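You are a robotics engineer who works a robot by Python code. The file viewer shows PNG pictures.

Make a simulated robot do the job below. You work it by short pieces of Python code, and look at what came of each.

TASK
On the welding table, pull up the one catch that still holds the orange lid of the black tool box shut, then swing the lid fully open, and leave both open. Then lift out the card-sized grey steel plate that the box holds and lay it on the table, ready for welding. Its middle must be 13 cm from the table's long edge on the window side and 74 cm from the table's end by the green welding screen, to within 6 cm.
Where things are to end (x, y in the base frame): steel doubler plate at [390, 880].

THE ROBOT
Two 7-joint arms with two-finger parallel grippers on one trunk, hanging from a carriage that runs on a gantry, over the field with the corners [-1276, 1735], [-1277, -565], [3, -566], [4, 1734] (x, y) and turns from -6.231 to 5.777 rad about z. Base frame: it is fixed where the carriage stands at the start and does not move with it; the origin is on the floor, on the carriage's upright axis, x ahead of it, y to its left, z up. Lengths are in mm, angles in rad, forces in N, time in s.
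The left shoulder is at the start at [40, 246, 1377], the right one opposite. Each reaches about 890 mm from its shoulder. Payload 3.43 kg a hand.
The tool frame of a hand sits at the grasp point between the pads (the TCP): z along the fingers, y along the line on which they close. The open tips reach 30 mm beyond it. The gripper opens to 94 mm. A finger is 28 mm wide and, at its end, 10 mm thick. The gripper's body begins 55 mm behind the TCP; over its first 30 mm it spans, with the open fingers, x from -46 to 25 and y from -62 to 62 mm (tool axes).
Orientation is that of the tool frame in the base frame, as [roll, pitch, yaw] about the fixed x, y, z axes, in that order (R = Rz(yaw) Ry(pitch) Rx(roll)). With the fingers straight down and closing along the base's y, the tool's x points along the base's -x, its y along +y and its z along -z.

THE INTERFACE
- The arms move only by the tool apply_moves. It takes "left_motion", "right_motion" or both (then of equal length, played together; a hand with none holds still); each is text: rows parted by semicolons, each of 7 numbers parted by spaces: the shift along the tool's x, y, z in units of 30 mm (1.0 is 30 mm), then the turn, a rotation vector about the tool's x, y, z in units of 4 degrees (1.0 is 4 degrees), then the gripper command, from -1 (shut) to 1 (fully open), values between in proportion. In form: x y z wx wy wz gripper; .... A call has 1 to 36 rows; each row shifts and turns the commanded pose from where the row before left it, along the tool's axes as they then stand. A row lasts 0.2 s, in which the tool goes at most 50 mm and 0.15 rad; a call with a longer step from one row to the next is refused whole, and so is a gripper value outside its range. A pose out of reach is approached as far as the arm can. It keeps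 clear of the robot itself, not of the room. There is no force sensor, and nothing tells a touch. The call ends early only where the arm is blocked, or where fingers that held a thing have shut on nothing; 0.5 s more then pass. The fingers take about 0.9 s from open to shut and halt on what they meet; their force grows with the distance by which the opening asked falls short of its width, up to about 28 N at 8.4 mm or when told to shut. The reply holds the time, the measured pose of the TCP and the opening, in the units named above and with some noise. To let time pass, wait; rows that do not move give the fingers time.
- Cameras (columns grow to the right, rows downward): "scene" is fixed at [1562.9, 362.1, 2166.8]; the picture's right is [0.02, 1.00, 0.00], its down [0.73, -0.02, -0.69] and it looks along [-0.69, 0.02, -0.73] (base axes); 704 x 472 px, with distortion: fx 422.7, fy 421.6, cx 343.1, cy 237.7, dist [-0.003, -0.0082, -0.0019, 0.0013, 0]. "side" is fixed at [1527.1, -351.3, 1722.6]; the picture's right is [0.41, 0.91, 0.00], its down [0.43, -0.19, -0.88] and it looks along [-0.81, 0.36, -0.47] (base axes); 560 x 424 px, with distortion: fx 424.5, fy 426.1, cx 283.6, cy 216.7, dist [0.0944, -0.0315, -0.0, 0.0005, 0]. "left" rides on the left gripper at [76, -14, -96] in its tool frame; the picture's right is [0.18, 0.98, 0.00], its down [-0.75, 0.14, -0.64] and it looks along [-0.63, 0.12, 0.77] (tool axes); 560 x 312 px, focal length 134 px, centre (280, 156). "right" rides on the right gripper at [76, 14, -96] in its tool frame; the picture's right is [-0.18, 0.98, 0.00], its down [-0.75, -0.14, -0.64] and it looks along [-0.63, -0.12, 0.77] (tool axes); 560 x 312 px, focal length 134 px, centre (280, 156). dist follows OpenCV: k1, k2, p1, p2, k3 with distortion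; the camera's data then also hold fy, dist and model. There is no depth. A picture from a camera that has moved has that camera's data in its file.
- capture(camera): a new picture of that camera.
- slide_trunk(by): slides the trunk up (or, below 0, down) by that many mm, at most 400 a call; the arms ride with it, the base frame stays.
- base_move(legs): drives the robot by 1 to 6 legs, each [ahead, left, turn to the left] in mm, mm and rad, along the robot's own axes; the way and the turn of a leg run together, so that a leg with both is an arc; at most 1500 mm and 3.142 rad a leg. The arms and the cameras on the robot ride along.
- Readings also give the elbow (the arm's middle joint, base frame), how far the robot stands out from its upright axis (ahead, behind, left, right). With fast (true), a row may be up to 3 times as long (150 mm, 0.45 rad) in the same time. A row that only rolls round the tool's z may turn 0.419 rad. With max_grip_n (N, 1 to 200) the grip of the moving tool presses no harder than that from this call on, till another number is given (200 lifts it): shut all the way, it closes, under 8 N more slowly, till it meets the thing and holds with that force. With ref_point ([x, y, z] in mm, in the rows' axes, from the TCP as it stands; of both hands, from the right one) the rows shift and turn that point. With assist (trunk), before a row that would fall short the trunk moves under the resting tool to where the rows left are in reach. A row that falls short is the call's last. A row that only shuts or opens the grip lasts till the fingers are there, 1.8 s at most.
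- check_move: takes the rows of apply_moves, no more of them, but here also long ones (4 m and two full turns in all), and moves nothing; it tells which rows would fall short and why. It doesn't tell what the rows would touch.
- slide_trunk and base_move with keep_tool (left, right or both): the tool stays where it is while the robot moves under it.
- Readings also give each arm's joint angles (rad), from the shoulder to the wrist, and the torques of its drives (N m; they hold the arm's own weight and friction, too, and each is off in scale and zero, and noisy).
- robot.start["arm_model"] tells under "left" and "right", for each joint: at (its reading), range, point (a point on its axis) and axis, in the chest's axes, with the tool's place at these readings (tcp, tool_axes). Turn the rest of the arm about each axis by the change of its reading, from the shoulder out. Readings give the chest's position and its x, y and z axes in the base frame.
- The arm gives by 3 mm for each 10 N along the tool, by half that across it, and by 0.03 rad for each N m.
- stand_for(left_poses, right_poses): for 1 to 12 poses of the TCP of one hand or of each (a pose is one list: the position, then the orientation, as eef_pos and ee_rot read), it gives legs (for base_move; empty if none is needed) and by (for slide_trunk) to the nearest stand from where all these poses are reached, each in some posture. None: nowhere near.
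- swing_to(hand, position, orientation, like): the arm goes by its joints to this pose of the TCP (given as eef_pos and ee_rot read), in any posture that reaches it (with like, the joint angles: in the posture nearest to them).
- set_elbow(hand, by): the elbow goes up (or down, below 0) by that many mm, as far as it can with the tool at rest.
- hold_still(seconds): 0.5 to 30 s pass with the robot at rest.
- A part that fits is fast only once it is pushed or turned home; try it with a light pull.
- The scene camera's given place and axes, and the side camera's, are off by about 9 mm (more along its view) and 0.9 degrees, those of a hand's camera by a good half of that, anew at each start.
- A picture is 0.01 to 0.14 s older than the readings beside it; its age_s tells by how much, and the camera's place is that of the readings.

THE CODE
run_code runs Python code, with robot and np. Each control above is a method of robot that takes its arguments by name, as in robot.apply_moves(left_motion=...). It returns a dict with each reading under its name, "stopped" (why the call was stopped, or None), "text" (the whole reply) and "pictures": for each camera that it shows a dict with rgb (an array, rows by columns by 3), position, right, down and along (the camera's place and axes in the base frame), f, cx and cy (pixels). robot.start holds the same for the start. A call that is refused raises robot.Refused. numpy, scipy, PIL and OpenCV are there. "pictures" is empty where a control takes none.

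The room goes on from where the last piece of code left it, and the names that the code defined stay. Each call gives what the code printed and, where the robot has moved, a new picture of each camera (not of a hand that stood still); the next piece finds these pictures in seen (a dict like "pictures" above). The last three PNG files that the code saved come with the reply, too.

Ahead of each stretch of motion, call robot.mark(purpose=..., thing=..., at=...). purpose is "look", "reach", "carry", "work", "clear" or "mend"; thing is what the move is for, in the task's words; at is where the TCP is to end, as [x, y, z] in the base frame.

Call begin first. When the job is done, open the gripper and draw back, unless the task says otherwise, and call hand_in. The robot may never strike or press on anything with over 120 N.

Request:
begin()

```text
The code runs in /workdir/runs/start0.
time: 0.0
left_eef_pos: [460.4, 456.4, 1315.4]
left_ee_rot: [3.141, 0.001, -3.141]
left_opening: 93.8
left_joint angles: [-0.391, 2.358, 0.363, 1.655, -1.337, 0.696, 2.042]
left_joint torques: [15.79, 11.08, 6.23, -5.2, -0.02, -0.04, 0.01]
left_elbow: [160.1, 474.9, 1592.6]
right_eef_pos: [625.9, -458.1, 1245.2]
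right_ee_rot: [-3.141, 0.0, -3.141]
right_opening: 93.7
right_joint angles: [2.152, 0.187, 2.559, 0.979, 0.859, 1.052, -2.838]
right_joint torques: [25.02, -4.59, 0.21, -8.7, -0.01, -0.23, 0.16]
right_elbow: [332.2, -329.3, 1536.4]
trunk travel left (down, up): [-530.0, 251.0]
robot x, y, heading: [2.2, 1.1, -0.004]
stands out: [677.0, 94.0, 558.0, 530.0]
chest position: [-0.7, -0.4, 1377.6]
chest axes: [[1.0, 0.0, 0.0], [0.0, 1.0, 0.0], [0.0, 0.0, 1.0]]
at 0 s; pictures: scene, right, left, side
```

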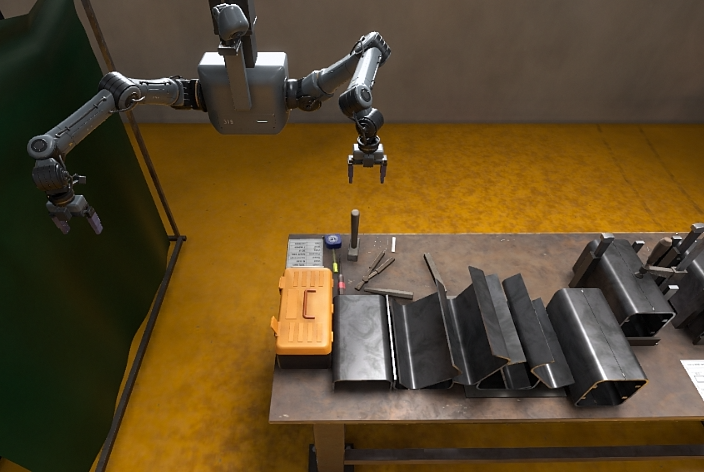

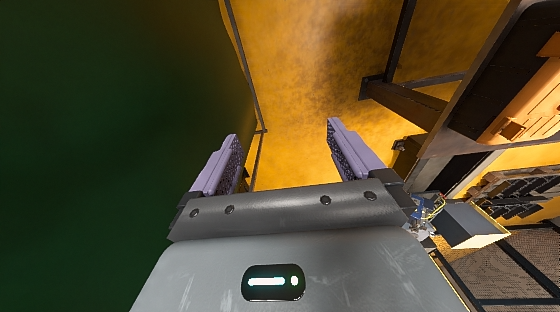

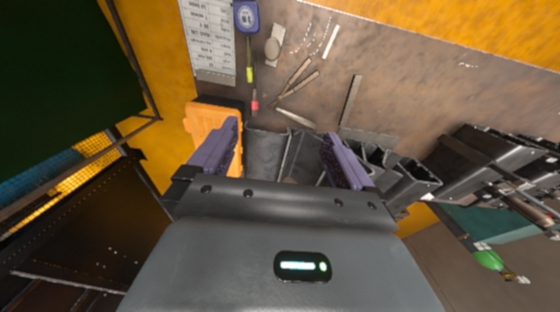

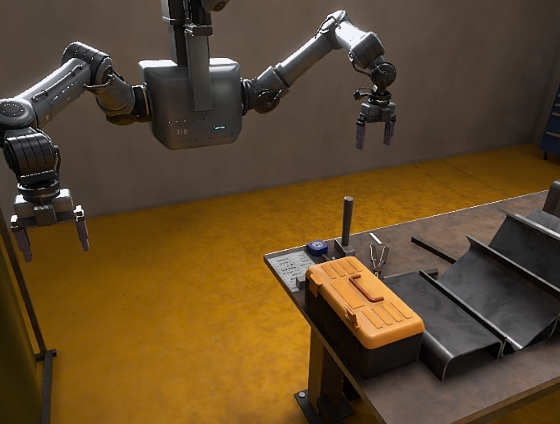

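```python
import numpy as np, cv2, json
from PIL import Image
S=robot.start
print(S.keys())
for k,p in S['pictures'].items():
    print(k,{a:(b if a!='rgb' else b.shape) for a,b in p.items()})
print(S['arm_model'])
def crop(p,x0,y0,x1,y1,s,fn,grid=True):
    im=p['rgb'] if isinstance(p,dict) else p
    c=np.ascontiguousarray(im[y0:y1,x0:x1]).astype(np.uint8)
    c=cv2.resize(c,None,fx=s,fy=s,interpolation=cv2.INTER_CUBIC)
    if grid:
        st=10 if (x1-x0)<200 else 20
        for x in range((x0//st+1)*st,x1,st):
            X=int((x-x0+.5)*s); cv2.line(c,(X,0),(X,8),(0,255,255),1); cv2.putText(c,str(x),(X-12,20),0,.35,(0,255,255),1)
        for y in range((y0//st+1)*st,y1,st):
            Y=int((y-y0+.5)*s); cv2.line(c,(0,Y),(8,Y),(0,255,255),1); cv2.putText(c,str(y),(10,Y+4),0,.35,(0,255,255),1)
    Image.fromarray(c).save(fn)
P=S['pictures']
crop(P['scene'],255,225,365,385,7,'a.png')
crop(P['side'],285,235,445,395,7,'b.png')
crop(P['right'],440,20,560,170,7,'c.png')
```

```text
dict_keys(['stopped', 'text', 'time', 'left_eef_pos', 'left_ee_rot', 'left_opening', 'left_joint angles', 'left_joint torques', 'left_elbow', 'right_eef_pos', 'right_ee_rot', 'right_opening', 'right_joint angles', 'right_joint torques', 'right_elbow', 'trunk travel left (down, up)', 'robot x, y, heading', 'stands out', 'chest position', 'chest axes', 'pictures', 'arm_model'])
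scene {'position': array([1562.9,  362.1, 2166.8]), 'right': array([0.0232, 0.9997, 0.    ]), 'down': array([ 0.7251, -0.0168, -0.6884]), 'along': array([-0.6882,  0.016 , -0.7253]), 'f': 422.7, 'cx': 343.1, 'cy': 237.7, 'fy': 421.6, 'dist': array([-0.003 , -0.0082, -0.0019,  0.0013,  0.    ]), 'model': 'radial', 'age_s': 0.025, 'rgb': (472, 704, 3)}
right {'position': array([ 550. , -443.6, 1338.8]), 'right': array([0.1861, 0.9825, 0.001 ]), 'down': array([ 0.7537, -0.1434,  0.6414]), 'along': array([ 0.6303, -0.1186, -0.7672]), 'f': 134.4, 'cx': 280.0, 'cy': 156.0, 'age_s': 0.035, 'rgb': (312, 560, 3)}
left {'position': array([ 383.7,  441.1, 1412. ]), 'right': array([-1.852e-01,  9.827e-01,  6.000e-04]), 'down': array([0.7533, 0.1416, 0.6423]), 'along': array([ 0.6311,  0.1193, -0.7664]), 'f': 134.4, 'cx': 280.0, 'cy': 156.0, 'age_s': 0.026, 'rgb': (312, 560, 3)}
side {'position': array([1527.1, -351.3, 1722.6]), 'right': array([0.4093, 0.9124, 0.    ]), 'down': array([ 0.4286, -0.1923, -0.8828]), 'along': array([-0.8055,  0.3613, -0.4697]), 'f': 424.5, 'cx': 283.6, 'cy': 216.7, 'fy': 426.1, 'dist': array([ 0.0944, -0.0315, -0.    ,  0.0005,  0.    ]), 'model': 'radial', 'age_s': 0.042, 'rgb': (424, 560, 3)}
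{'left': {'at': [-0.39026, 2.35724, 0.36355, 1.65405, -1.33762, 0.69726, 2.04238], 'range': [[-1.15192, 2.96706], [-0.40143, 2.56563], [-2.56563, 2.56563], [0.03491, 2.51327], [-1.46608, 1.46608], [-2.00713, 2.00713], [-3.00197, 3.00197]], 'point': [[40.0, 173.2, 0.0], [40.0, 246.2, 0.0], [67.4, 318.0, 66.6], [161.2, 477.6, 217.9], [436.5, 411.4, 187.9], [459.3, 456.1, 128.0], [459.3, 456.1, 73.0]], 'axis': [[0.0, -1.0, 0.0], [0.9248, 0.0, -0.3804], [-0.2692, -0.7064, -0.6546], [0.0777, 0.6615, -0.7459], [-0.3481, -0.683, -0.6421], [-0.891, 0.454, 0.0001], [0.0001, -0.0001, 1.0]], 'slides': [False, False, False, False, False, False, False], 'tcp': [459.3, 456.1, -62.0], 'tool_axes': [[-1.0, -0.0003, 0.0001], [-0.0003, 1.0, 0.0001], [-0.0001, 0.0001, -1.0]]}, 'right': {'at': [2.15269, 0.18658, 2.55813, 0.97826, 0.85923, 1.05296, -2.83756], 'range': [[-1.15192, 2.96706], [-0.40143, 2.56563], [-2.56563, 2.56563], [0.03491, 2.51327], [-1.46608, 1.46608], [-2.00713, 2.00713], [-3.00197, 3.00197]], 'point': [[40.0, -173.2, 0.0], [40.0, -246.2, 0.0], [123.4, -265.0, 54.9], [329.8, -326.0, 159.4], [562.0, -477.8, 95.1], [626.8, -457.4, 56.4], [626.7, -457.5, 1.4]], 'axis': [[0.0, -1.0, 0.0], [0.5497, 0.0, -0.8354], [0.8209, -0.1856, 0.5401], [0.4322, 0.8201, -0.3751], [0.4725, 0.1483, 0.8688], [-0.2994, 0.9541, -0.0001], [-0.0002, -0.0001, -1.0]], 'slides': [False, False, False, False, False, False, False], 'tcp': [626.7, -457.5, -133.6], 'tool_axes': [[-1.0, -0.0001, 0.0002], [-0.0001, 1.0, -0.0001], [-0.0002, -0.0001, -1.0]]}}
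at 0 s; pictures: a.png, b.png, c.png
```

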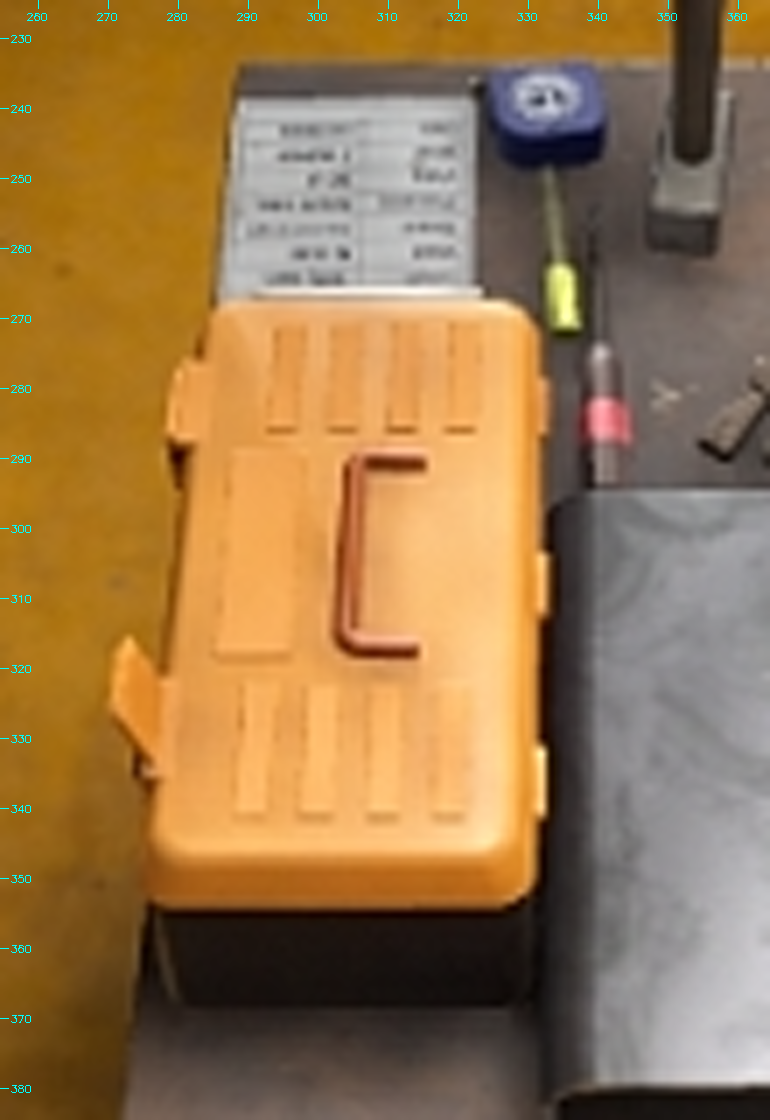

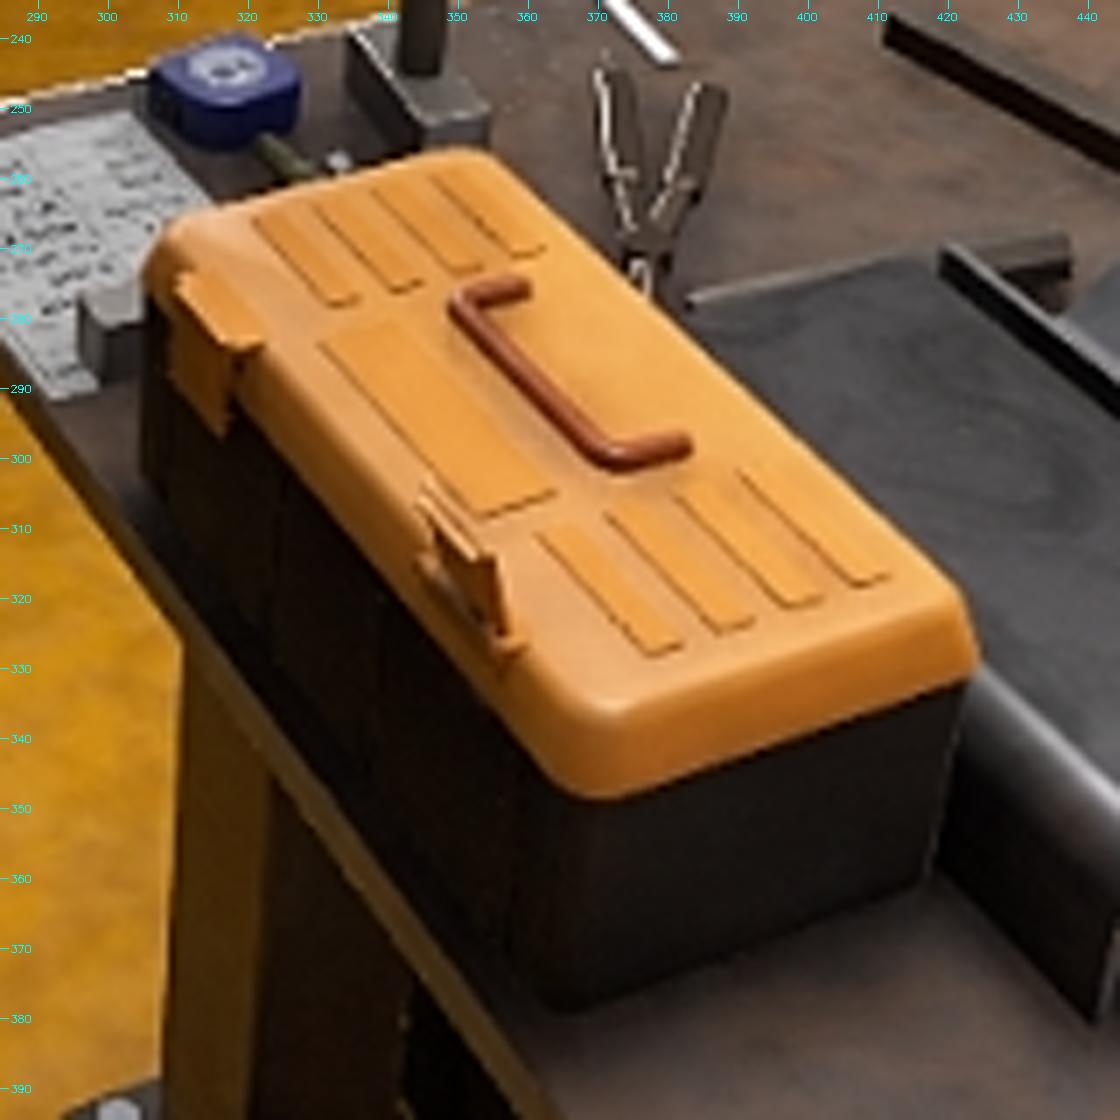

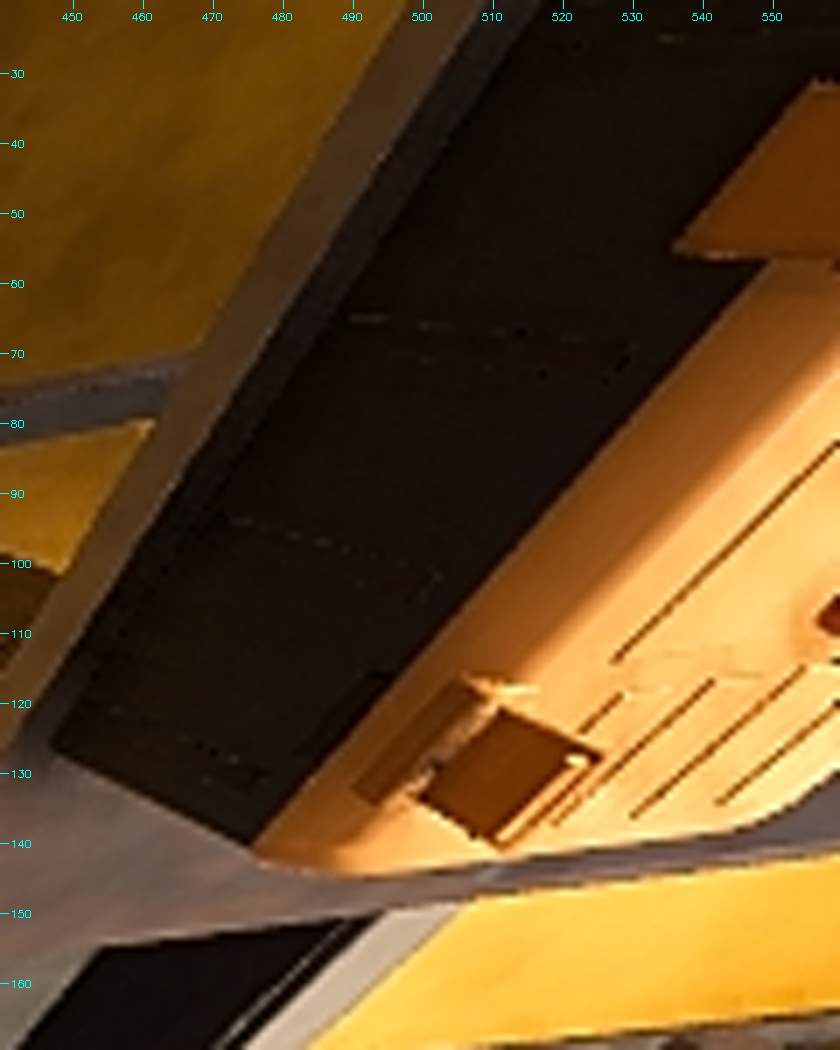

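```python
from scipy.spatial.transform import Rotation as Rot
from scipy.optimize import least_squares
def KD(p):
    K=np.array([[p['f'],0,p['cx']],[0,p.get('fy',p['f']),p['cy']],[0,0,1.]])
    return K,np.array(p.get('dist',np.zeros(5)),float)
def Rc(p):
    R=np.array([p['right'],p['down'],p['along']],float)
    U,_,Vt=np.linalg.svd(R); return U@Vt
def ray(p,uv):
    K,D=KD(p)
    n=cv2.undistortPoints(np.array([[uv]],float),K,D)[0,0]
    d=Rc(p).T@np.array([n[0],n[1],1]); return np.array(p['position'],float),d/np.linalg.norm(d)
def proj(p,X):
    K,D=KD(p); X=np.atleast_2d(np.array(X,float))
    c=(X-np.array(p['position']))@Rc(p).T
    return cv2.projectPoints(c,np.zeros(3),np.zeros(3),K,D)[0][:,0].squeeze()
def tri(*obs):
    A=np.zeros((3,3));b=np.zeros(3);rs=[]
    for p,uv in obs:
        o,d=ray(p,uv);M=np.eye(3)-np.outer(d,d);A+=M;b+=M@o;rs.append((o,M))
    X=np.linalg.solve(A,b)
    return X.round(1),[round(float(np.linalg.norm(M@(X-o))),1) for o,M in rs]
def onp(p,uv,val,ax=2):
    o,d=ray(p,uv);return (o+d*(val-o[ax])/d[ax]).round(1)
sc,sd,rc,lc=P['scene'],P['side'],P['right'],P['left']
pts={'handle end near':((315.3,290.6),(360,275.5)),
'handle end far':((314.3,317.3),(383,297.6)),
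'handle corner near':((305,290.7),(349.7,277.3)),
'handle corner far':((303.5,316.8),(371.5,300.2)),
'panel far-front':((285.3,318.3),(353.5,308.3)),
'panel far-back':((296,318.3),(364,304.8)),
'rib far1':((287.6,341.3),(377.2,328.3)),
'rib far4':((320.5,341.3),(411.7,316.9)),
'rib near1':((292.5,285.8),(331.7,278.2)),
'rib near4':((322.3,285.8),(362.3,270)),
'table corner':((289,233.7),(263.5,255.3)),
'box far bottom front':((279.5,368),(364,378.5)),
'box far bottom back':((330,368),(417,360)),
}
for k,(a,b) in pts.items(): print(k,tri((sc,a),(sd,b)))
crop(P['side'],255,225,365,335,9,'a.png')
crop(P['left'],160,0,330,190,5,'b.png')
crop(P['scene'],260,190,704,440,3,'c.png')
```

```text
handle end near (array([674.1, 283.8, 968.6]), [4.4, 4.4])
handle end far (array([786.2, 283.5, 970.2]), [3.2, 3.2])
handle corner near (array([675.5, 247.7, 972.6]), [5.4, 5.4])
handle corner far (array([783.8, 247.6, 970.9]), [3.3, 3.3])
panel far-front (array([787.1, 187.4, 967. ]), [2.1, 2.1])
panel far-back (array([785.7, 222.5, 965.2]), [3.0, 3.0])
rib far1 (array([873.8, 201.1, 966.6]), [1.3, 1.3])
rib far4 (array([876.9, 305.7, 969. ]), [1.8, 1.8])
rib near1 (array([648.9, 202.2, 965.7]), [4.6, 4.6])
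rib near4 (array([651.2, 307.8, 966.2]), [5.0, 5.0])
table corner (array([237.3, 147.2, 812.1]), [7.9, 7.9])
box far bottom front (array([894.9, 161.7, 829.6]), [2.6, 2.6])
box far bottom back (array([895.6, 332.3, 823.9]), [2.7, 2.7])
at 0 s; pictures: a.png, b.png, c.png
```

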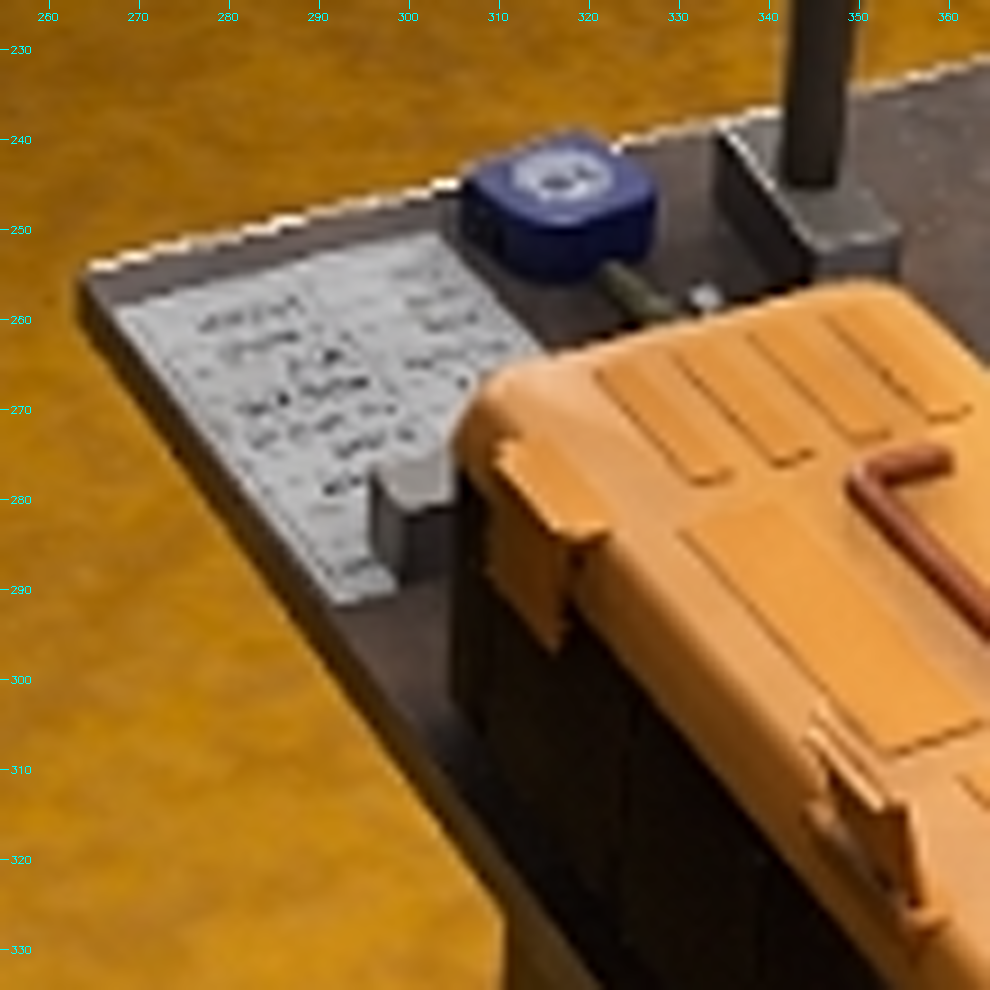

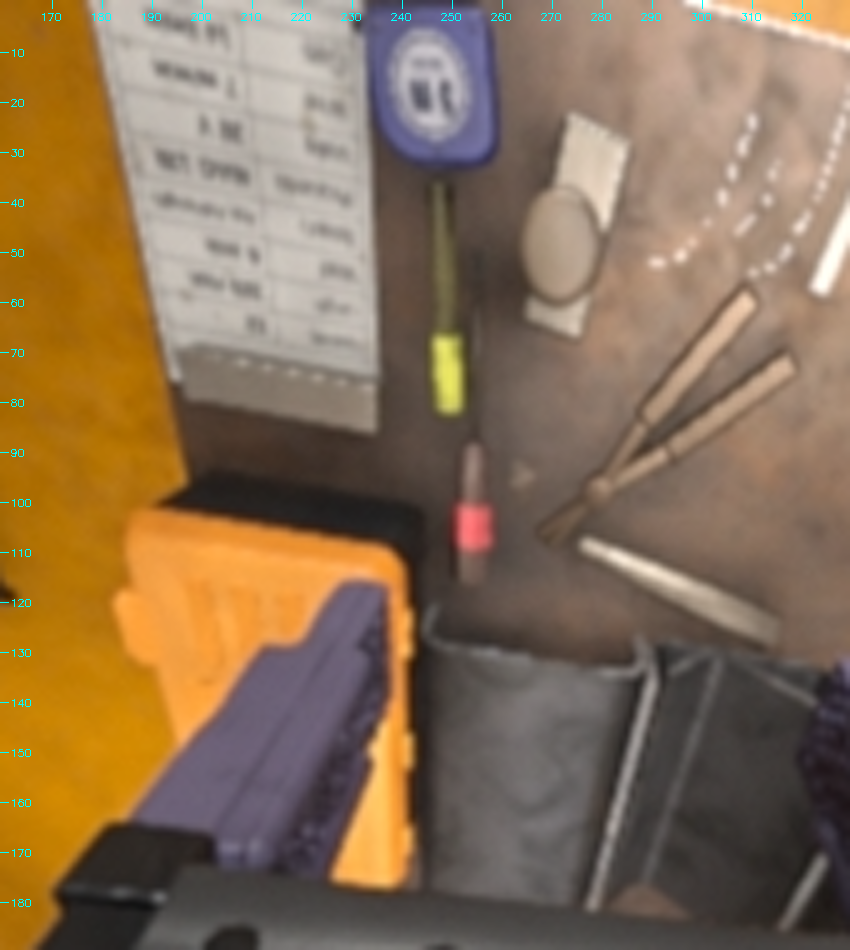

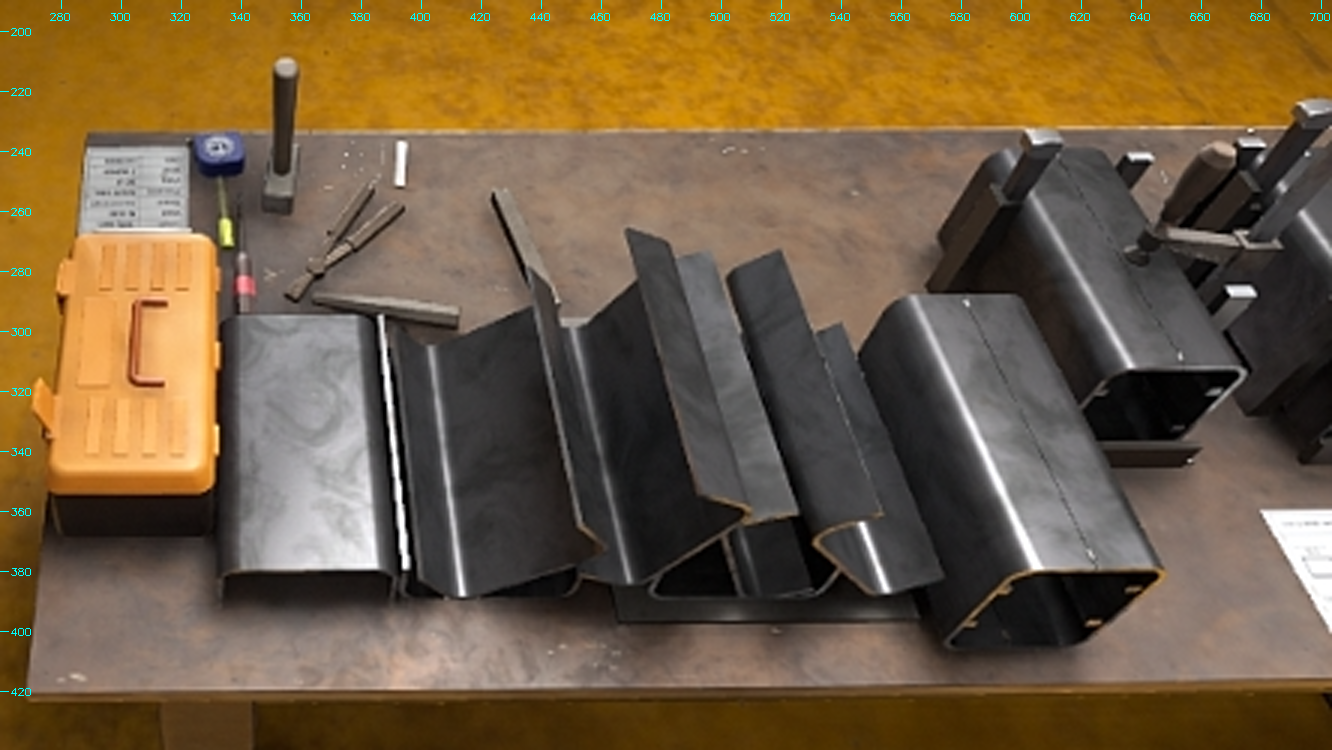

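```python
def cap(c,n=6):
    ims=[]
    for i in range(n):
        p=robot.capture(camera=c)['pictures'][c]; ims.append(p['rgb'].astype(float))
    p=dict(p); p['rgb']=np.mean(ims,0).round().astype(np.uint8); return p
sc,sd,rc,lc=[cap(c) for c in('scene','side','right','left')]
def multi(items,fn):
    ims=[]
    for it in items:
        crop(*it,'t.png'); ims.append(np.array(Image.open('t.png')))
    h=max(i.shape[0] for i in ims)
    Image.fromarray(np.hstack([np.pad(i,((0,h-i.shape[0]),(0,4),(0,0))) for i in ims])).save(fn)
    import os; os.remove('t.png')
def gam(p,g=0.5):
    q=dict(p); q['rgb']=(255*(p['rgb']/255.)**g).astype(np.uint8); return q
multi([(sc,335,130,400,195,10),(sc,40,180,110,245,10)],'a.png')
multi([(sd,345,95,410,160,10),(sd,5,190,100,270,8)],'b.png')
crop(gam(rc,.55),380,0,560,170,6,'c.png')
```

```text
at 0 s; pictures: a.png, b.png, c.png
```

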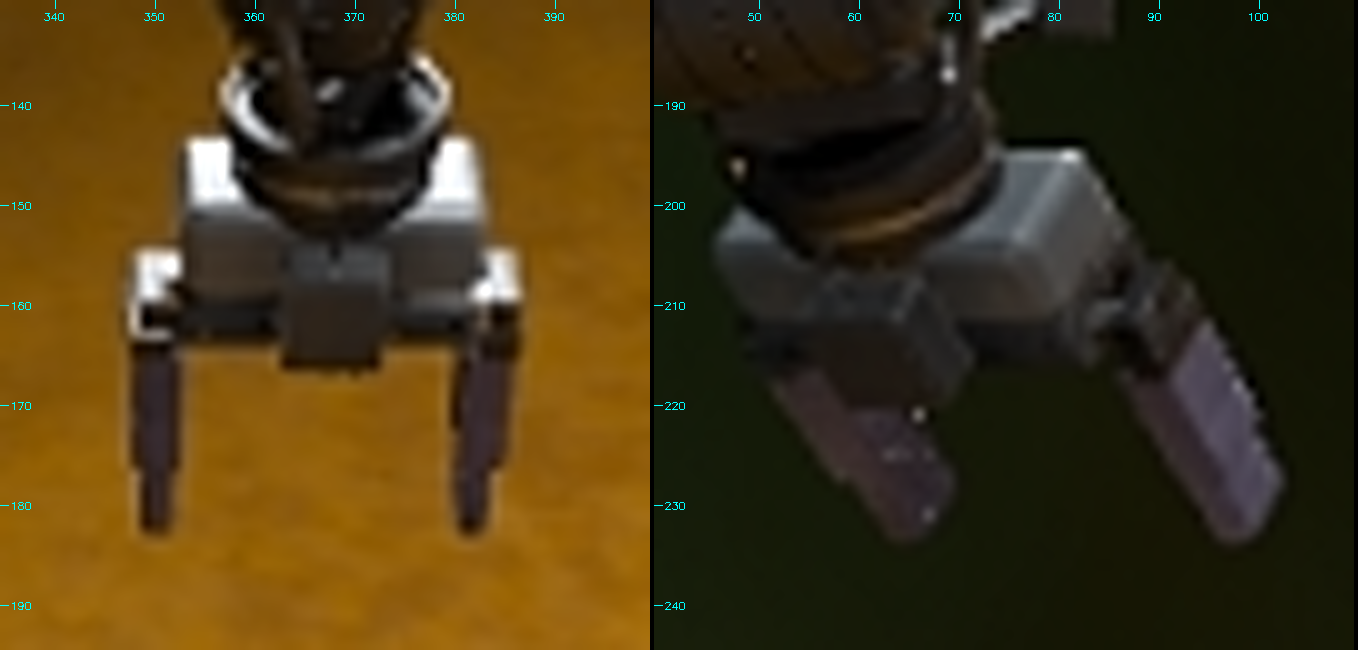

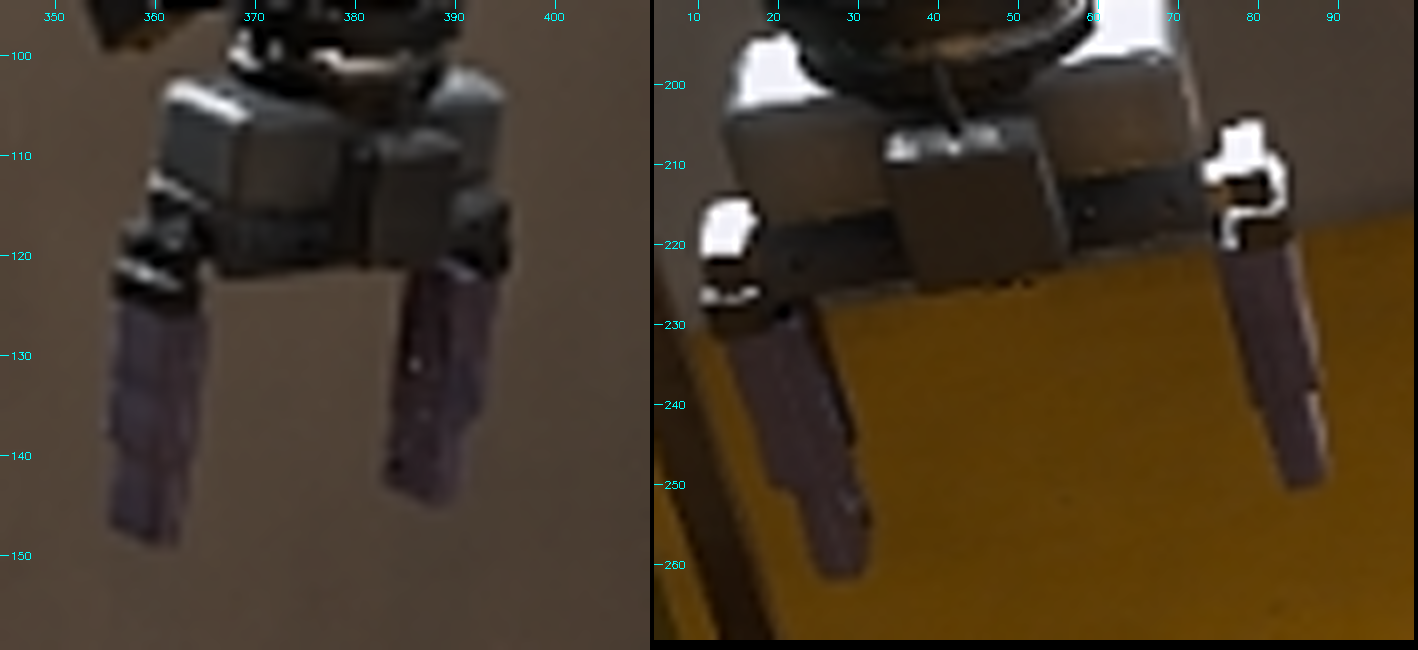

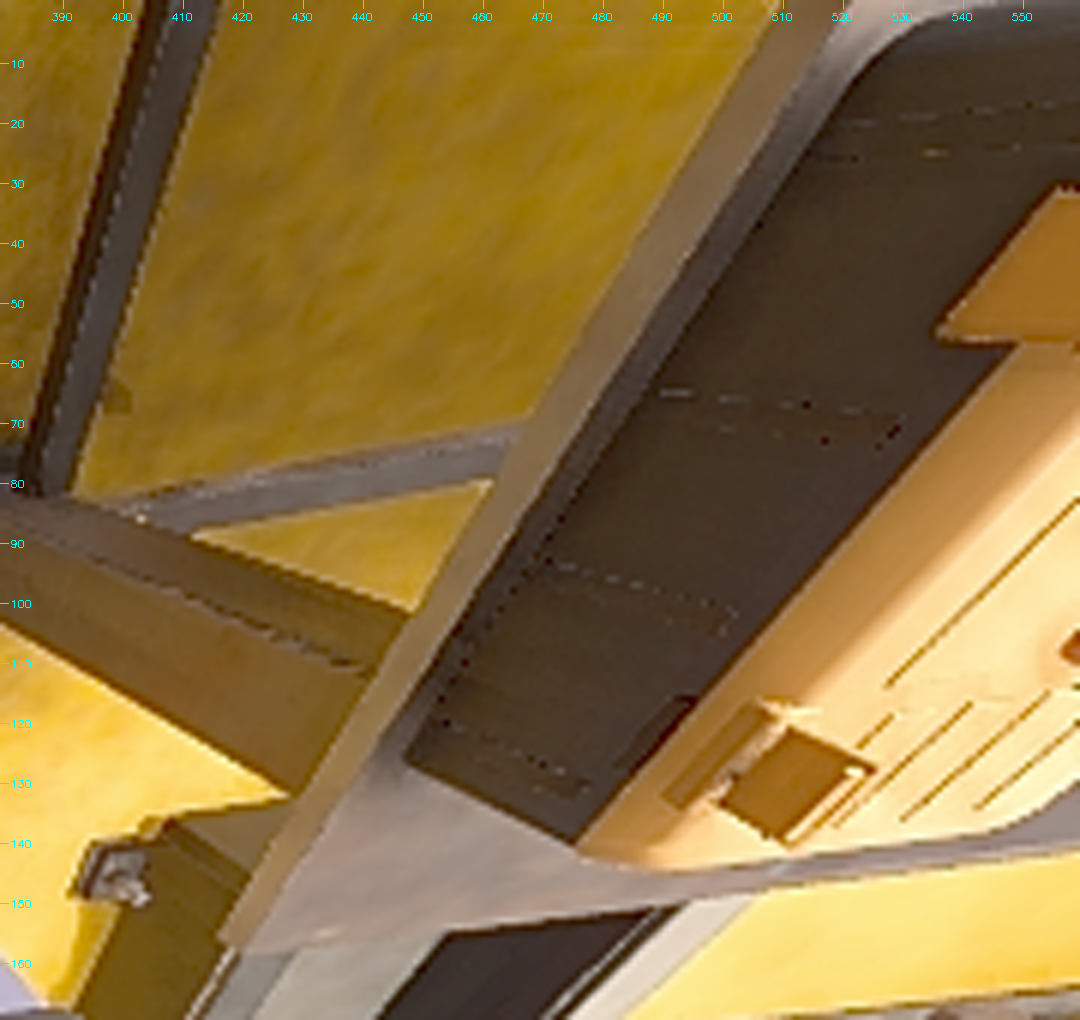

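```python
for nm,p in zip(('scene','side','right','left'),(sc,sd,rc,lc)): p['name']=nm
CORR={n:np.zeros(6) for n in('scene','side','right','left')}
def corr(p,c=None):
    c=CORR[p['name']] if c is None else c
    R=Rc(p); q=dict(p); q['position']=np.array(p['position'])+R.T@c[:3]
    R2=Rot.from_rotvec(c[3:]).as_matrix()@R
    q['right'],q['down'],q['along']=R2; return q
def pose(r,h): return np.array(r[h+'_eef_pos'],float),Rot.from_euler('xyz',r[h+'_ee_rot']).as_matrix()
pl,Rl=pose(S,'left');pr,Rr=pose(S,'right')
ctrl=[(sc,(350,182.8),pl+Rl@[-11,-52,30]),(sc,(381.5,182.8),pl+Rl@[-11,52,30]),
(sc,(64.5,233.7),pr+Rr@[-11,-52,30]),(sc,(97.3,233.7),pr+Rr@[-11,52,30]),
(sd,(360.7,149),pl+Rl@[-11,-52,30]),(sd,(388.3,145),pl+Rl@[-11,52,30]),
(sd,(28,261.7),pr+Rr@[-11,-52,30]),(sd,(85.8,250.5),pr+Rr@[-11,52,30])]
for p,uv,X in ctrl: print(p['name'],uv,proj(p,X).round(1))
tracks={k:[(sc,a),(sd,b)] for k,(a,b) in pts.items() if 'bottom' not in k}
tracks['panel far-front'].append((rc,(527,114.3)))
tracks['rib far1'].append((rc,(518.7,137.4)))
tracks['table far corner']=[(sc,(269.5,421)),(rc,(419,158))]
tracks['tape']=[(sc,(332.7,238.3)),(sd,(317.3,244.3)),(lc,(245.5,16.5))]
tracks['paper corner']=[(sd,(291.7,291.5)),(lc,(193.5,75.5))]
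tracks['hammer top']=[(sc,(355.3,211.3)),(sd,(348.7,198.7)),(lc,(271.7,48))]
tracks['pliers pivot']=[(sc,(365.5,278)),(sd,(376.7,268.5)),(lc,(279,97.3))]
tracks['chalk']=[(sc,(393.5,251)),(sd,(380,243.3)),(lc,(323.3,58))]
tracks['catch low far']=[(sd,(316,297)),(rc,(535.5,55))]
tracks['catch low near']=[(sd,(308.8,288)),(rc,(555.3,30.5))]
tracks['open catch tip near']=[(sc,(273.3,315.2)),(sd,(346,303)),(rc,(525.3,127.5))]
tracks['open catch tip far']=[(sd,(355,314)),(rc,(511,140.3))]
def BA(tracks,ctrl,verbose=True):
    names=list(CORR); keys=list(tracks)
    x0=np.concatenate([CORR[n] for n in names]+[tri(*[(corr(p),uv) for p,uv in tracks[k]])[0] for k in keys])
    def f(x,show=False):
        C={n:x[6*i:6*i+6] for i,n in enumerate(names)}; r=[];cache={}
        def cc(p):
            if id(p) not in cache: cache[id(p)]=corr(p,C[p['name']])
            return cache[id(p)]
        for n in names:
            s=np.array([6,6,10,.01,.01,.01]) if n in('scene','side') else np.array([3,3,4,.006,.006,.006])
            r+=list(C[n]/s)
        for p,uv,X in ctrl:
            e=proj(cc(p),X)-uv; r+=list(e/0.7)
            if show: print('ctrl',p['name'],e.round(1))
        for j,k in enumerate(keys):
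            X=x[24+3*j:27+3*j]; es=[proj(cc(p),X)-uv for p,uv in tracks[k]]
            for e in es: r+=list(e/0.7)
            if show: print(k,X.round(1),[list(map(float,e.round(1))) for e in es])
        return np.array(r)
    s=least_squares(f,x0,loss='soft_l1',f_scale=2,x_scale='jac')
    for i,n in enumerate(names): CORR[n]=s.x[6*i:6*i+6]; print(n,CORR[n][:3].round(1),np.degrees(CORR[n][3:]).round(2))
    f(s.x,verbose)
BA(tracks,ctrl)
```

```text
scene (350, 182.8) [348.3 181.5]
scene (381.5, 182.8) [379.8 181. ]
scene (64.5, 233.7) [ 57.2 236.8]
scene (97.3, 233.7) [ 90.5 236.3]
side (360.7, 149) [366.4 148.4]
side (388.3, 145) [394.1 143.8]
side (28, 261.7) [ 36.3 264. ]
side (85.8, 250.5) [ 92.4 252.4]
scene [  1.2  -0.1 -23.4] [-0.01  0.26  0.65]
side [ 1.7  1.5 -1.5] [-0.05 -0.68  0.47]
right [ 0.6 -0.5 -2.4] [-0.09 -0.05  0.05]
left [ 1.3  0.8 -0.9] [ 0.05  0.04 -0.15]
ctrl scene [ 0.4 -0.2]
ctrl scene [-0.  -0.4]
ctrl scene [0.1 0.1]
ctrl scene [-0.2 -0.1]
ctrl side [0.3 0.2]
ctrl side [ 0.3 -0.1]
ctrl side [0.4 0.1]
ctrl side [-0.5  0. ]
handle end near [701.4 282.  992.3] [[0.0, 0.0], [-0.0, -0.0]]
handle end far [810.5 282.4 992.6] [[0.0, 0.0], [-0.0, -0.0]]
handle corner near [703.  246.2 996.5] [[-0.1, -0.4], [0.2, 0.2]]
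handle corner far [808.6 246.7 993.6] [[-0.0, -0.0], [0.0, 0.0]]
panel far-front [814.5 186.2 990.4] [[-0.2, 0.6], [-0.2, 0.1], [0.3, -0.1]]
panel far-back [811.1 221.8 988.3] [[0.0, 0.0], [-0.0, -0.0]]
rib far1 [893.5 205.  991.3] [[1.4, -1.2], [0.3, -2.5], [-8.8, 0.5]]
rib far4 [898.8 305.  990.2] [[0.1, 0.2], [-0.1, -0.1]]
rib near1 [678.3 201.1 990.5] [[-0.0, -0.0], [0.0, 0.0]]
rib near4 [678.7 305.7 990.2] [[-0.0, -0.1], [0.0, 0.1]]
table corner [285.3 146.6 847.6] [[0.1, 0.1], [-0.1, -0.1]]
table far corner [1091.5  145.6  843.8] [[-0.2, 0.2], [0.3, -0.3]]
tape [345.6 339.7 882.2] [[0.1, -0.2], [-0.3, 0.0], [0.1, 0.1]]
paper corner [528.6 149.7 851.1] [[0.5, 0.2], [-0.4, -0.2]]
hammer top [ 393.4  428.5 1078. ] [[-0.0, 0.7], [-0.3, -0.5], [0.1, 0.0]]
pliers pivot [544.2 469.7 863.1] [[0.0, -0.4], [-0.1, 0.3], [0.1, 0.2]]
chalk [394.3 594.6 852.5] [[-0.2, -0.0], [0.1, 0.1], [0.1, 0.0]]
catch low far [680.4 151.5 941.1] [[0.1, -0.3], [-0.1, -0.0]]
catch low near [636.8 150.3 941.7] [[-0.0, 0.0], [0.0, 0.0]]
open catch tip near [ 827.9  151.2 1027.2] [[-0.6, 1.1], [-0.3, 0.8], [0.8, -0.2]]
open catch tip far [ 869.4  151.4 1026.1] [[-0.2, 0.4], [0.2, 0.1]]
at 0 s; pictures: none, as the robot has not moved
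```

```python
tracks['rib far1']=tracks['rib far1'][:2]
BA(tracks,ctrl)
for uv in[(297,0),(329,9)]: print(onp(corr(lc),uv,848))
for uv in[(289,233.7),(450,233),(590,232.5),(269.5,421),(700,416)]: print(onp(corr(sc),uv,848))
multi([(gam(sd,.6),300,265,330,303,22),(gam(sd,.6),335,297,368,335,22)],'a.png')
multi([(gam(sc,.7),268,268,296,298,24),(gam(sc,.7),263,310,291,342,24)],'b.png')
multi([(gam(rc,.7),475,105,535,150,14),(gam(rc,.7),525,20,560,70,14)],'c.png')
```

```text
scene [  0.6   1.  -23.6] [-0.05  0.24  0.64]
side [ 1.2  2.3 -1.3] [-0.09 -0.7   0.45]
right [ 0.4 -1.  -2.1] [ 0.04 -0.22  0.22]
left [ 1.3  0.9 -0.9] [ 0.05  0.05 -0.15]
ctrl scene [ 0.4 -0.3]
ctrl scene [-0.  -0.4]
ctrl scene [0.1 0. ]
ctrl scene [-0.2 -0.1]
ctrl side [0.3 0.2]
ctrl side [ 0.2 -0.1]
ctrl side [0.3 0.1]
ctrl side [-0.5  0.1]
handle end near [701.4 281.9 992.3] [[-0.0, -0.0], [0.0, 0.0]]
handle end far [810.5 282.2 992.5] [[-0.0, -0.0], [0.0, 0.0]]
handle corner near [703.  246.1 996.5] [[-0.1, -0.4], [0.2, 0.3]]
handle corner far [808.6 246.5 993.5] [[-0.0, -0.1], [0.0, 0.1]]
panel far-front [813.  187.1 990.1] [[0.1, 0.2], [-0.1, -0.2], [-0.1, 0.0]]
panel far-back [811.  221.6 988.1] [[-0.0, -0.0], [0.0, 0.0]]
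rib far1 [897.4 200.8 988.5] [[0.1, 0.3], [-0.1, -0.2]]
rib far4 [898.8 304.8 990. ] [[0.1, 0.2], [-0.1, -0.1]]
rib near1 [678.3 201.  990.5] [[-0.0, -0.1], [0.0, 0.0]]
rib near4 [678.7 305.6 990.2] [[-0.0, -0.1], [0.1, 0.1]]
table corner [285.3 146.7 848. ] [[0.0, 0.1], [-0.1, -0.1]]
table far corner [1091.4  146.4  845. ] [[0.0, -0.0], [-0.0, 0.0]]
tape [345.6 339.8 882.4] [[0.1, -0.2], [-0.3, 0.0], [0.1, 0.1]]
paper corner [528.5 149.7 851.3] [[0.6, 0.2], [-0.4, -0.2]]
hammer top [ 393.4  428.6 1078.1] [[-0.0, 0.6], [-0.3, -0.5], [0.1, 0.0]]
pliers pivot [544.2 469.7 863.2] [[0.0, -0.4], [-0.1, 0.3], [0.1, 0.2]]
chalk [394.4 594.6 852.7] [[-0.2, -0.0], [0.1, 0.1], [0.1, 0.0]]
catch low far [678.7 152.5 940.3] [[0.2, -0.5], [-0.2, -0.1]]
catch low near [635.1 151.2 940.8] [[0.0, -0.1], [-0.0, -0.0]]
open catch tip near [ 826.4  152.  1027. ] [[-0.2, 0.7], [-0.3, 0.4], [0.5, -0.1]]
open catch tip far [ 867.7  152.8 1025.6] [[0.0, -0.1], [-0.0, -0.0]]
[284.3 472.9 848. ]
[284.1 567.5 848. ]
[284.7 146.5 848. ]
[286.1 855.6 848. ]
[ 289.2 1476.3  848. ]
[1092.5  146.8  848. ]
[1096.4 1492.4  848. ]
at 0 s; pictures: a.png, b.png, c.png
```

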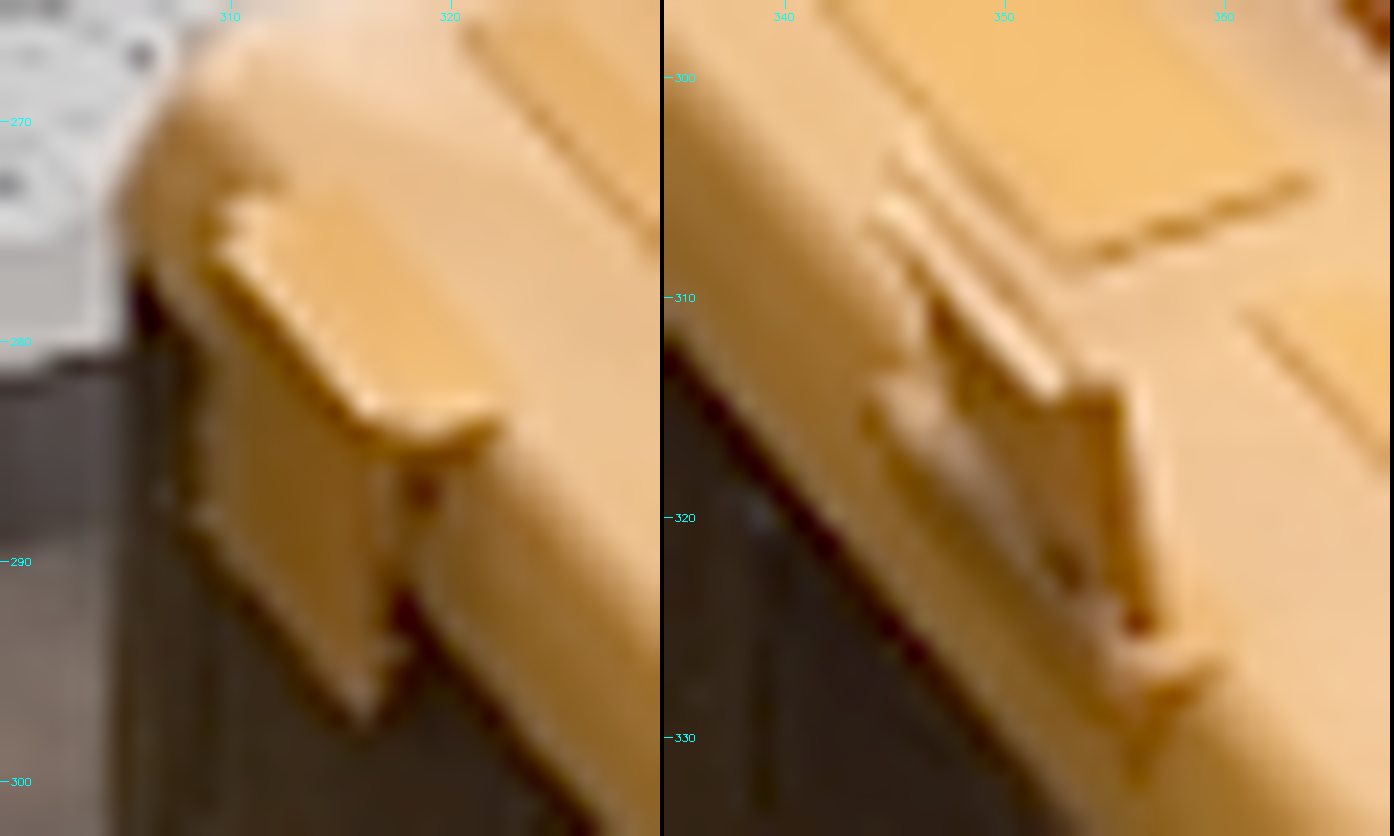

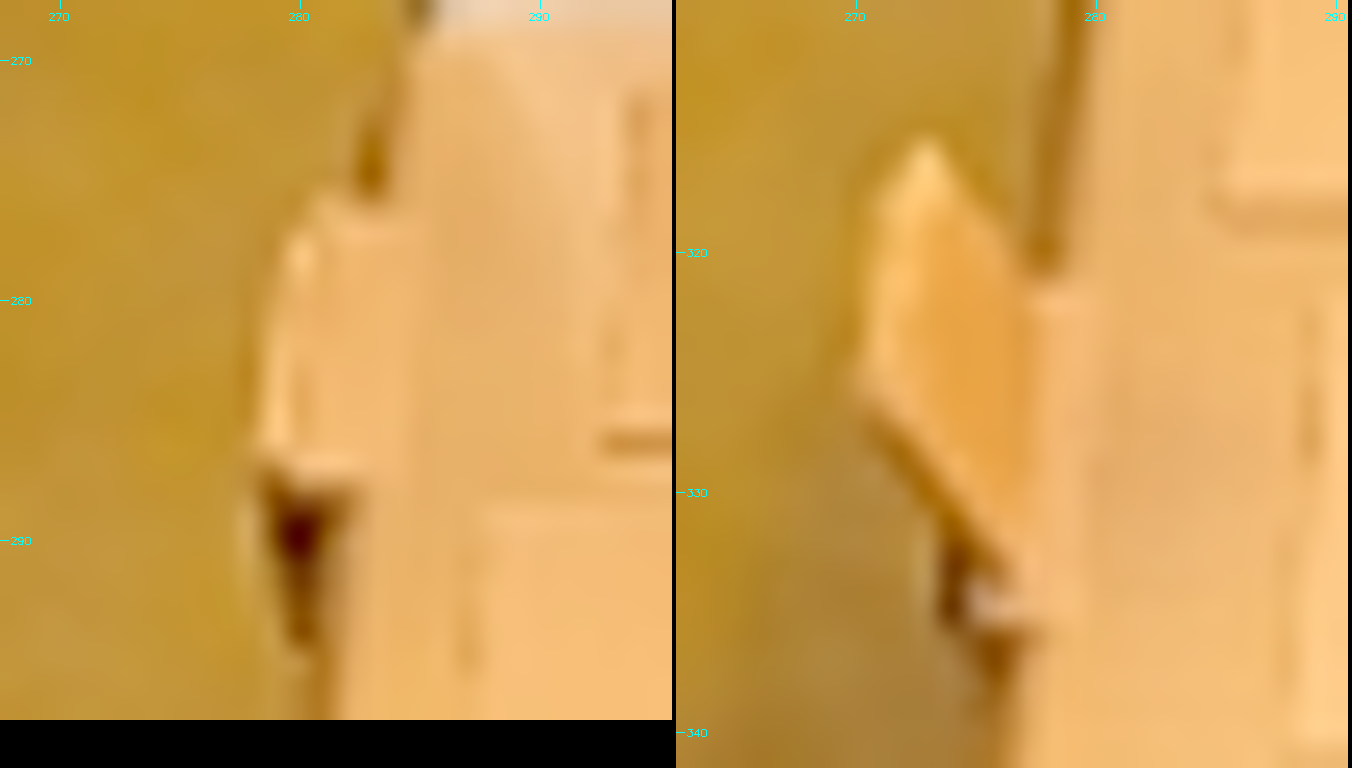

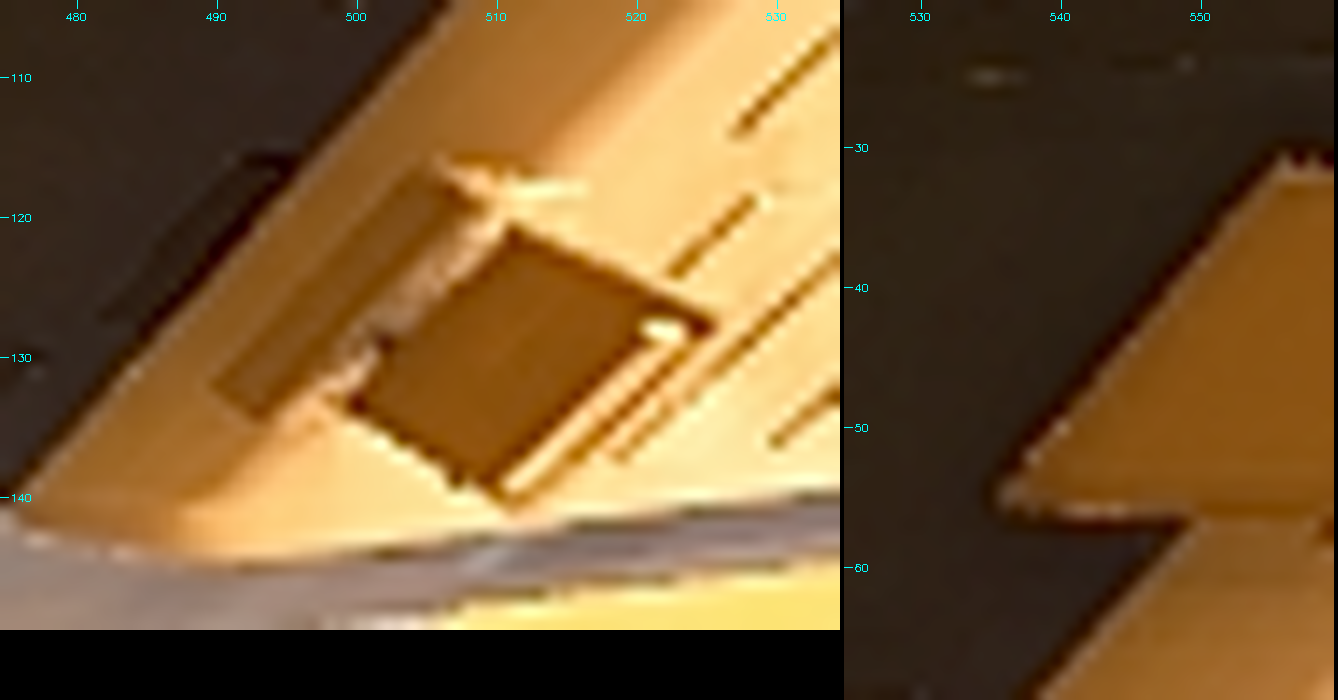

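```python
SC,SD,RC,LC=map(corr,(sc,sd,rc,lc))
print('catch hinge far',tri((SC,(279.2,286.6)),(SD,(316.5,283.3))))
print('catch hinge near',tri((SC,(280,277.8)),(SD,(310,275.7))))
print('mount far back',tri((SC,(283.5,287.3)),(SD,(322.5,283.3))))
print('open hinge far',tri((SC,(275.3,334.8)),(SD,(355.7,327)),(RC,(498,132.5))))
print('open hinge near',tri((SD,(346,315)),(RC,(509.5,119))))
print('open tip far',tri((SC,(270.6,326)),(SD,(355.6,313.3)),(RC,(511,140.5))))
print('open tip near',tri((SC,(273,315.5)),(SD,(345.8,302.8)),(RC,(525.5,127.8))))
print('hook near',tri((SD,(344.3,305.8)),(RC,(520.5,127.5))))
for uv in[(448,126),(490,62),(520,15)]: print('box bottom',onp(RC,uv,848))
for uv in[(477,140),(510,101),(548,57)]: print('rim',[onp(RC,uv,y,1) for y in(160,165)])
for uv in[(318.5,291),(336,313.3),(352,332.5)]: print('rim side',[onp(SD,uv,y,1) for y in(160,165)])
for uv in[(280.7,298),(278.6,315),(275.8,345)]: print('rim scene',[onp(SC,uv,y,2) for y in(960,)])
for uv in[(332.3,278.5),(332.3,286),(332.2,303.5),(332.2,312.5),(331.7,331),(331.7,341)]: print('lid hinge',onp(SC,uv,960))
for uv in[(305,354),(305,267.5)]: print('lid ends',onp(SC,uv,960),onp(SC,uv,985))
print('box far bottom',onp(SC,(279.5,368),848),onp(SC,(330,368),848),onp(SD,(390,370),848))
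print('box near bottom',onp(LC,(220,97),848),'lid near',onp(LC,(210,104),960))
print('channel',tri((SC,(337,380.5)),(SD,(447,362))))
crop(gam(sd,.6),330,230,560,424,5,'a.png')
crop(gam(rc,.6),0,0,560,312,2,'b.png')
```

```text
catch hinge far (array([676.1, 153.2, 984.3]), [0.9, 0.9])
catch hinge near (array([637.4, 152.6, 985.2]), [0.9, 0.9])
mount far back (array([680.8, 169.2, 984.2]), [0.5, 0.5])
open hinge far (array([868.7, 159.5, 985.2]), [2.0, 2.1, 3.9])
open hinge near (array([823.4, 158.7, 985.9]), [0.7, 0.7])
open tip far (array([ 867.2,  150.6, 1028.6]), [2.9, 3.2, 1.4])
open tip near (array([ 826.4,  151.7, 1028.4]), [0.6, 0.6, 1.0])
hook near (array([ 828.2,  147.2, 1022.4]), [0.1, 0.1])
box bottom [921.2 177.4 848. ]
box bottom [704.7 172.9 848. ]
box bottom [603.9 168.7 848. ]
rim [array([910.1, 160. , 962.3]), array([913.1, 165. , 959.2])]
rim [array([782.6, 160. , 958.8]), array([784.5, 165. , 955.7])]
rim [array([683.1, 160. , 957.2]), array([684.2, 165. , 954.1])]
rim side [array([677.2, 160. , 956.7]), array([668.9, 165. , 949.2])]
rim side [array([775.4, 160. , 952.3]), array([768.1, 165. , 944.8])]
rim side [array([854. , 160. , 952.2]), array([847.4, 165. , 944.7])]
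rim scene [array([708.8, 159.2, 960. ])]
rim scene [array([779.3, 158.3, 960. ])]
rim scene [array([893.2, 159.7, 960. ])]
lid hinge [623.4 340.1 960. ]
lid hinge [657.6 340.3 960. ]
lid hinge [733.6 340.3 960. ]
lid hinge [770.7 340.5 960. ]
lid hinge [843.1 339.2 960. ]
lid hinge [880.2 339.5 960. ]
lid ends [925.8 255.2 960. ] [939.2 257.4 985. ]
lid ends [570.4 237.7 960. ] [591.  240.3 985. ]
box far bottom [917.1 161.9 848. ] [918.5 332.2 848. ] [916.4 245.5 848. ]
box near bottom [589.9 236.9 848. ] lid near [578.  242.8 960. ]
channel (array([987.4, 356. , 900.6]), [0.1, 0.1])
at 0 s; pictures: a.png, b.png
```

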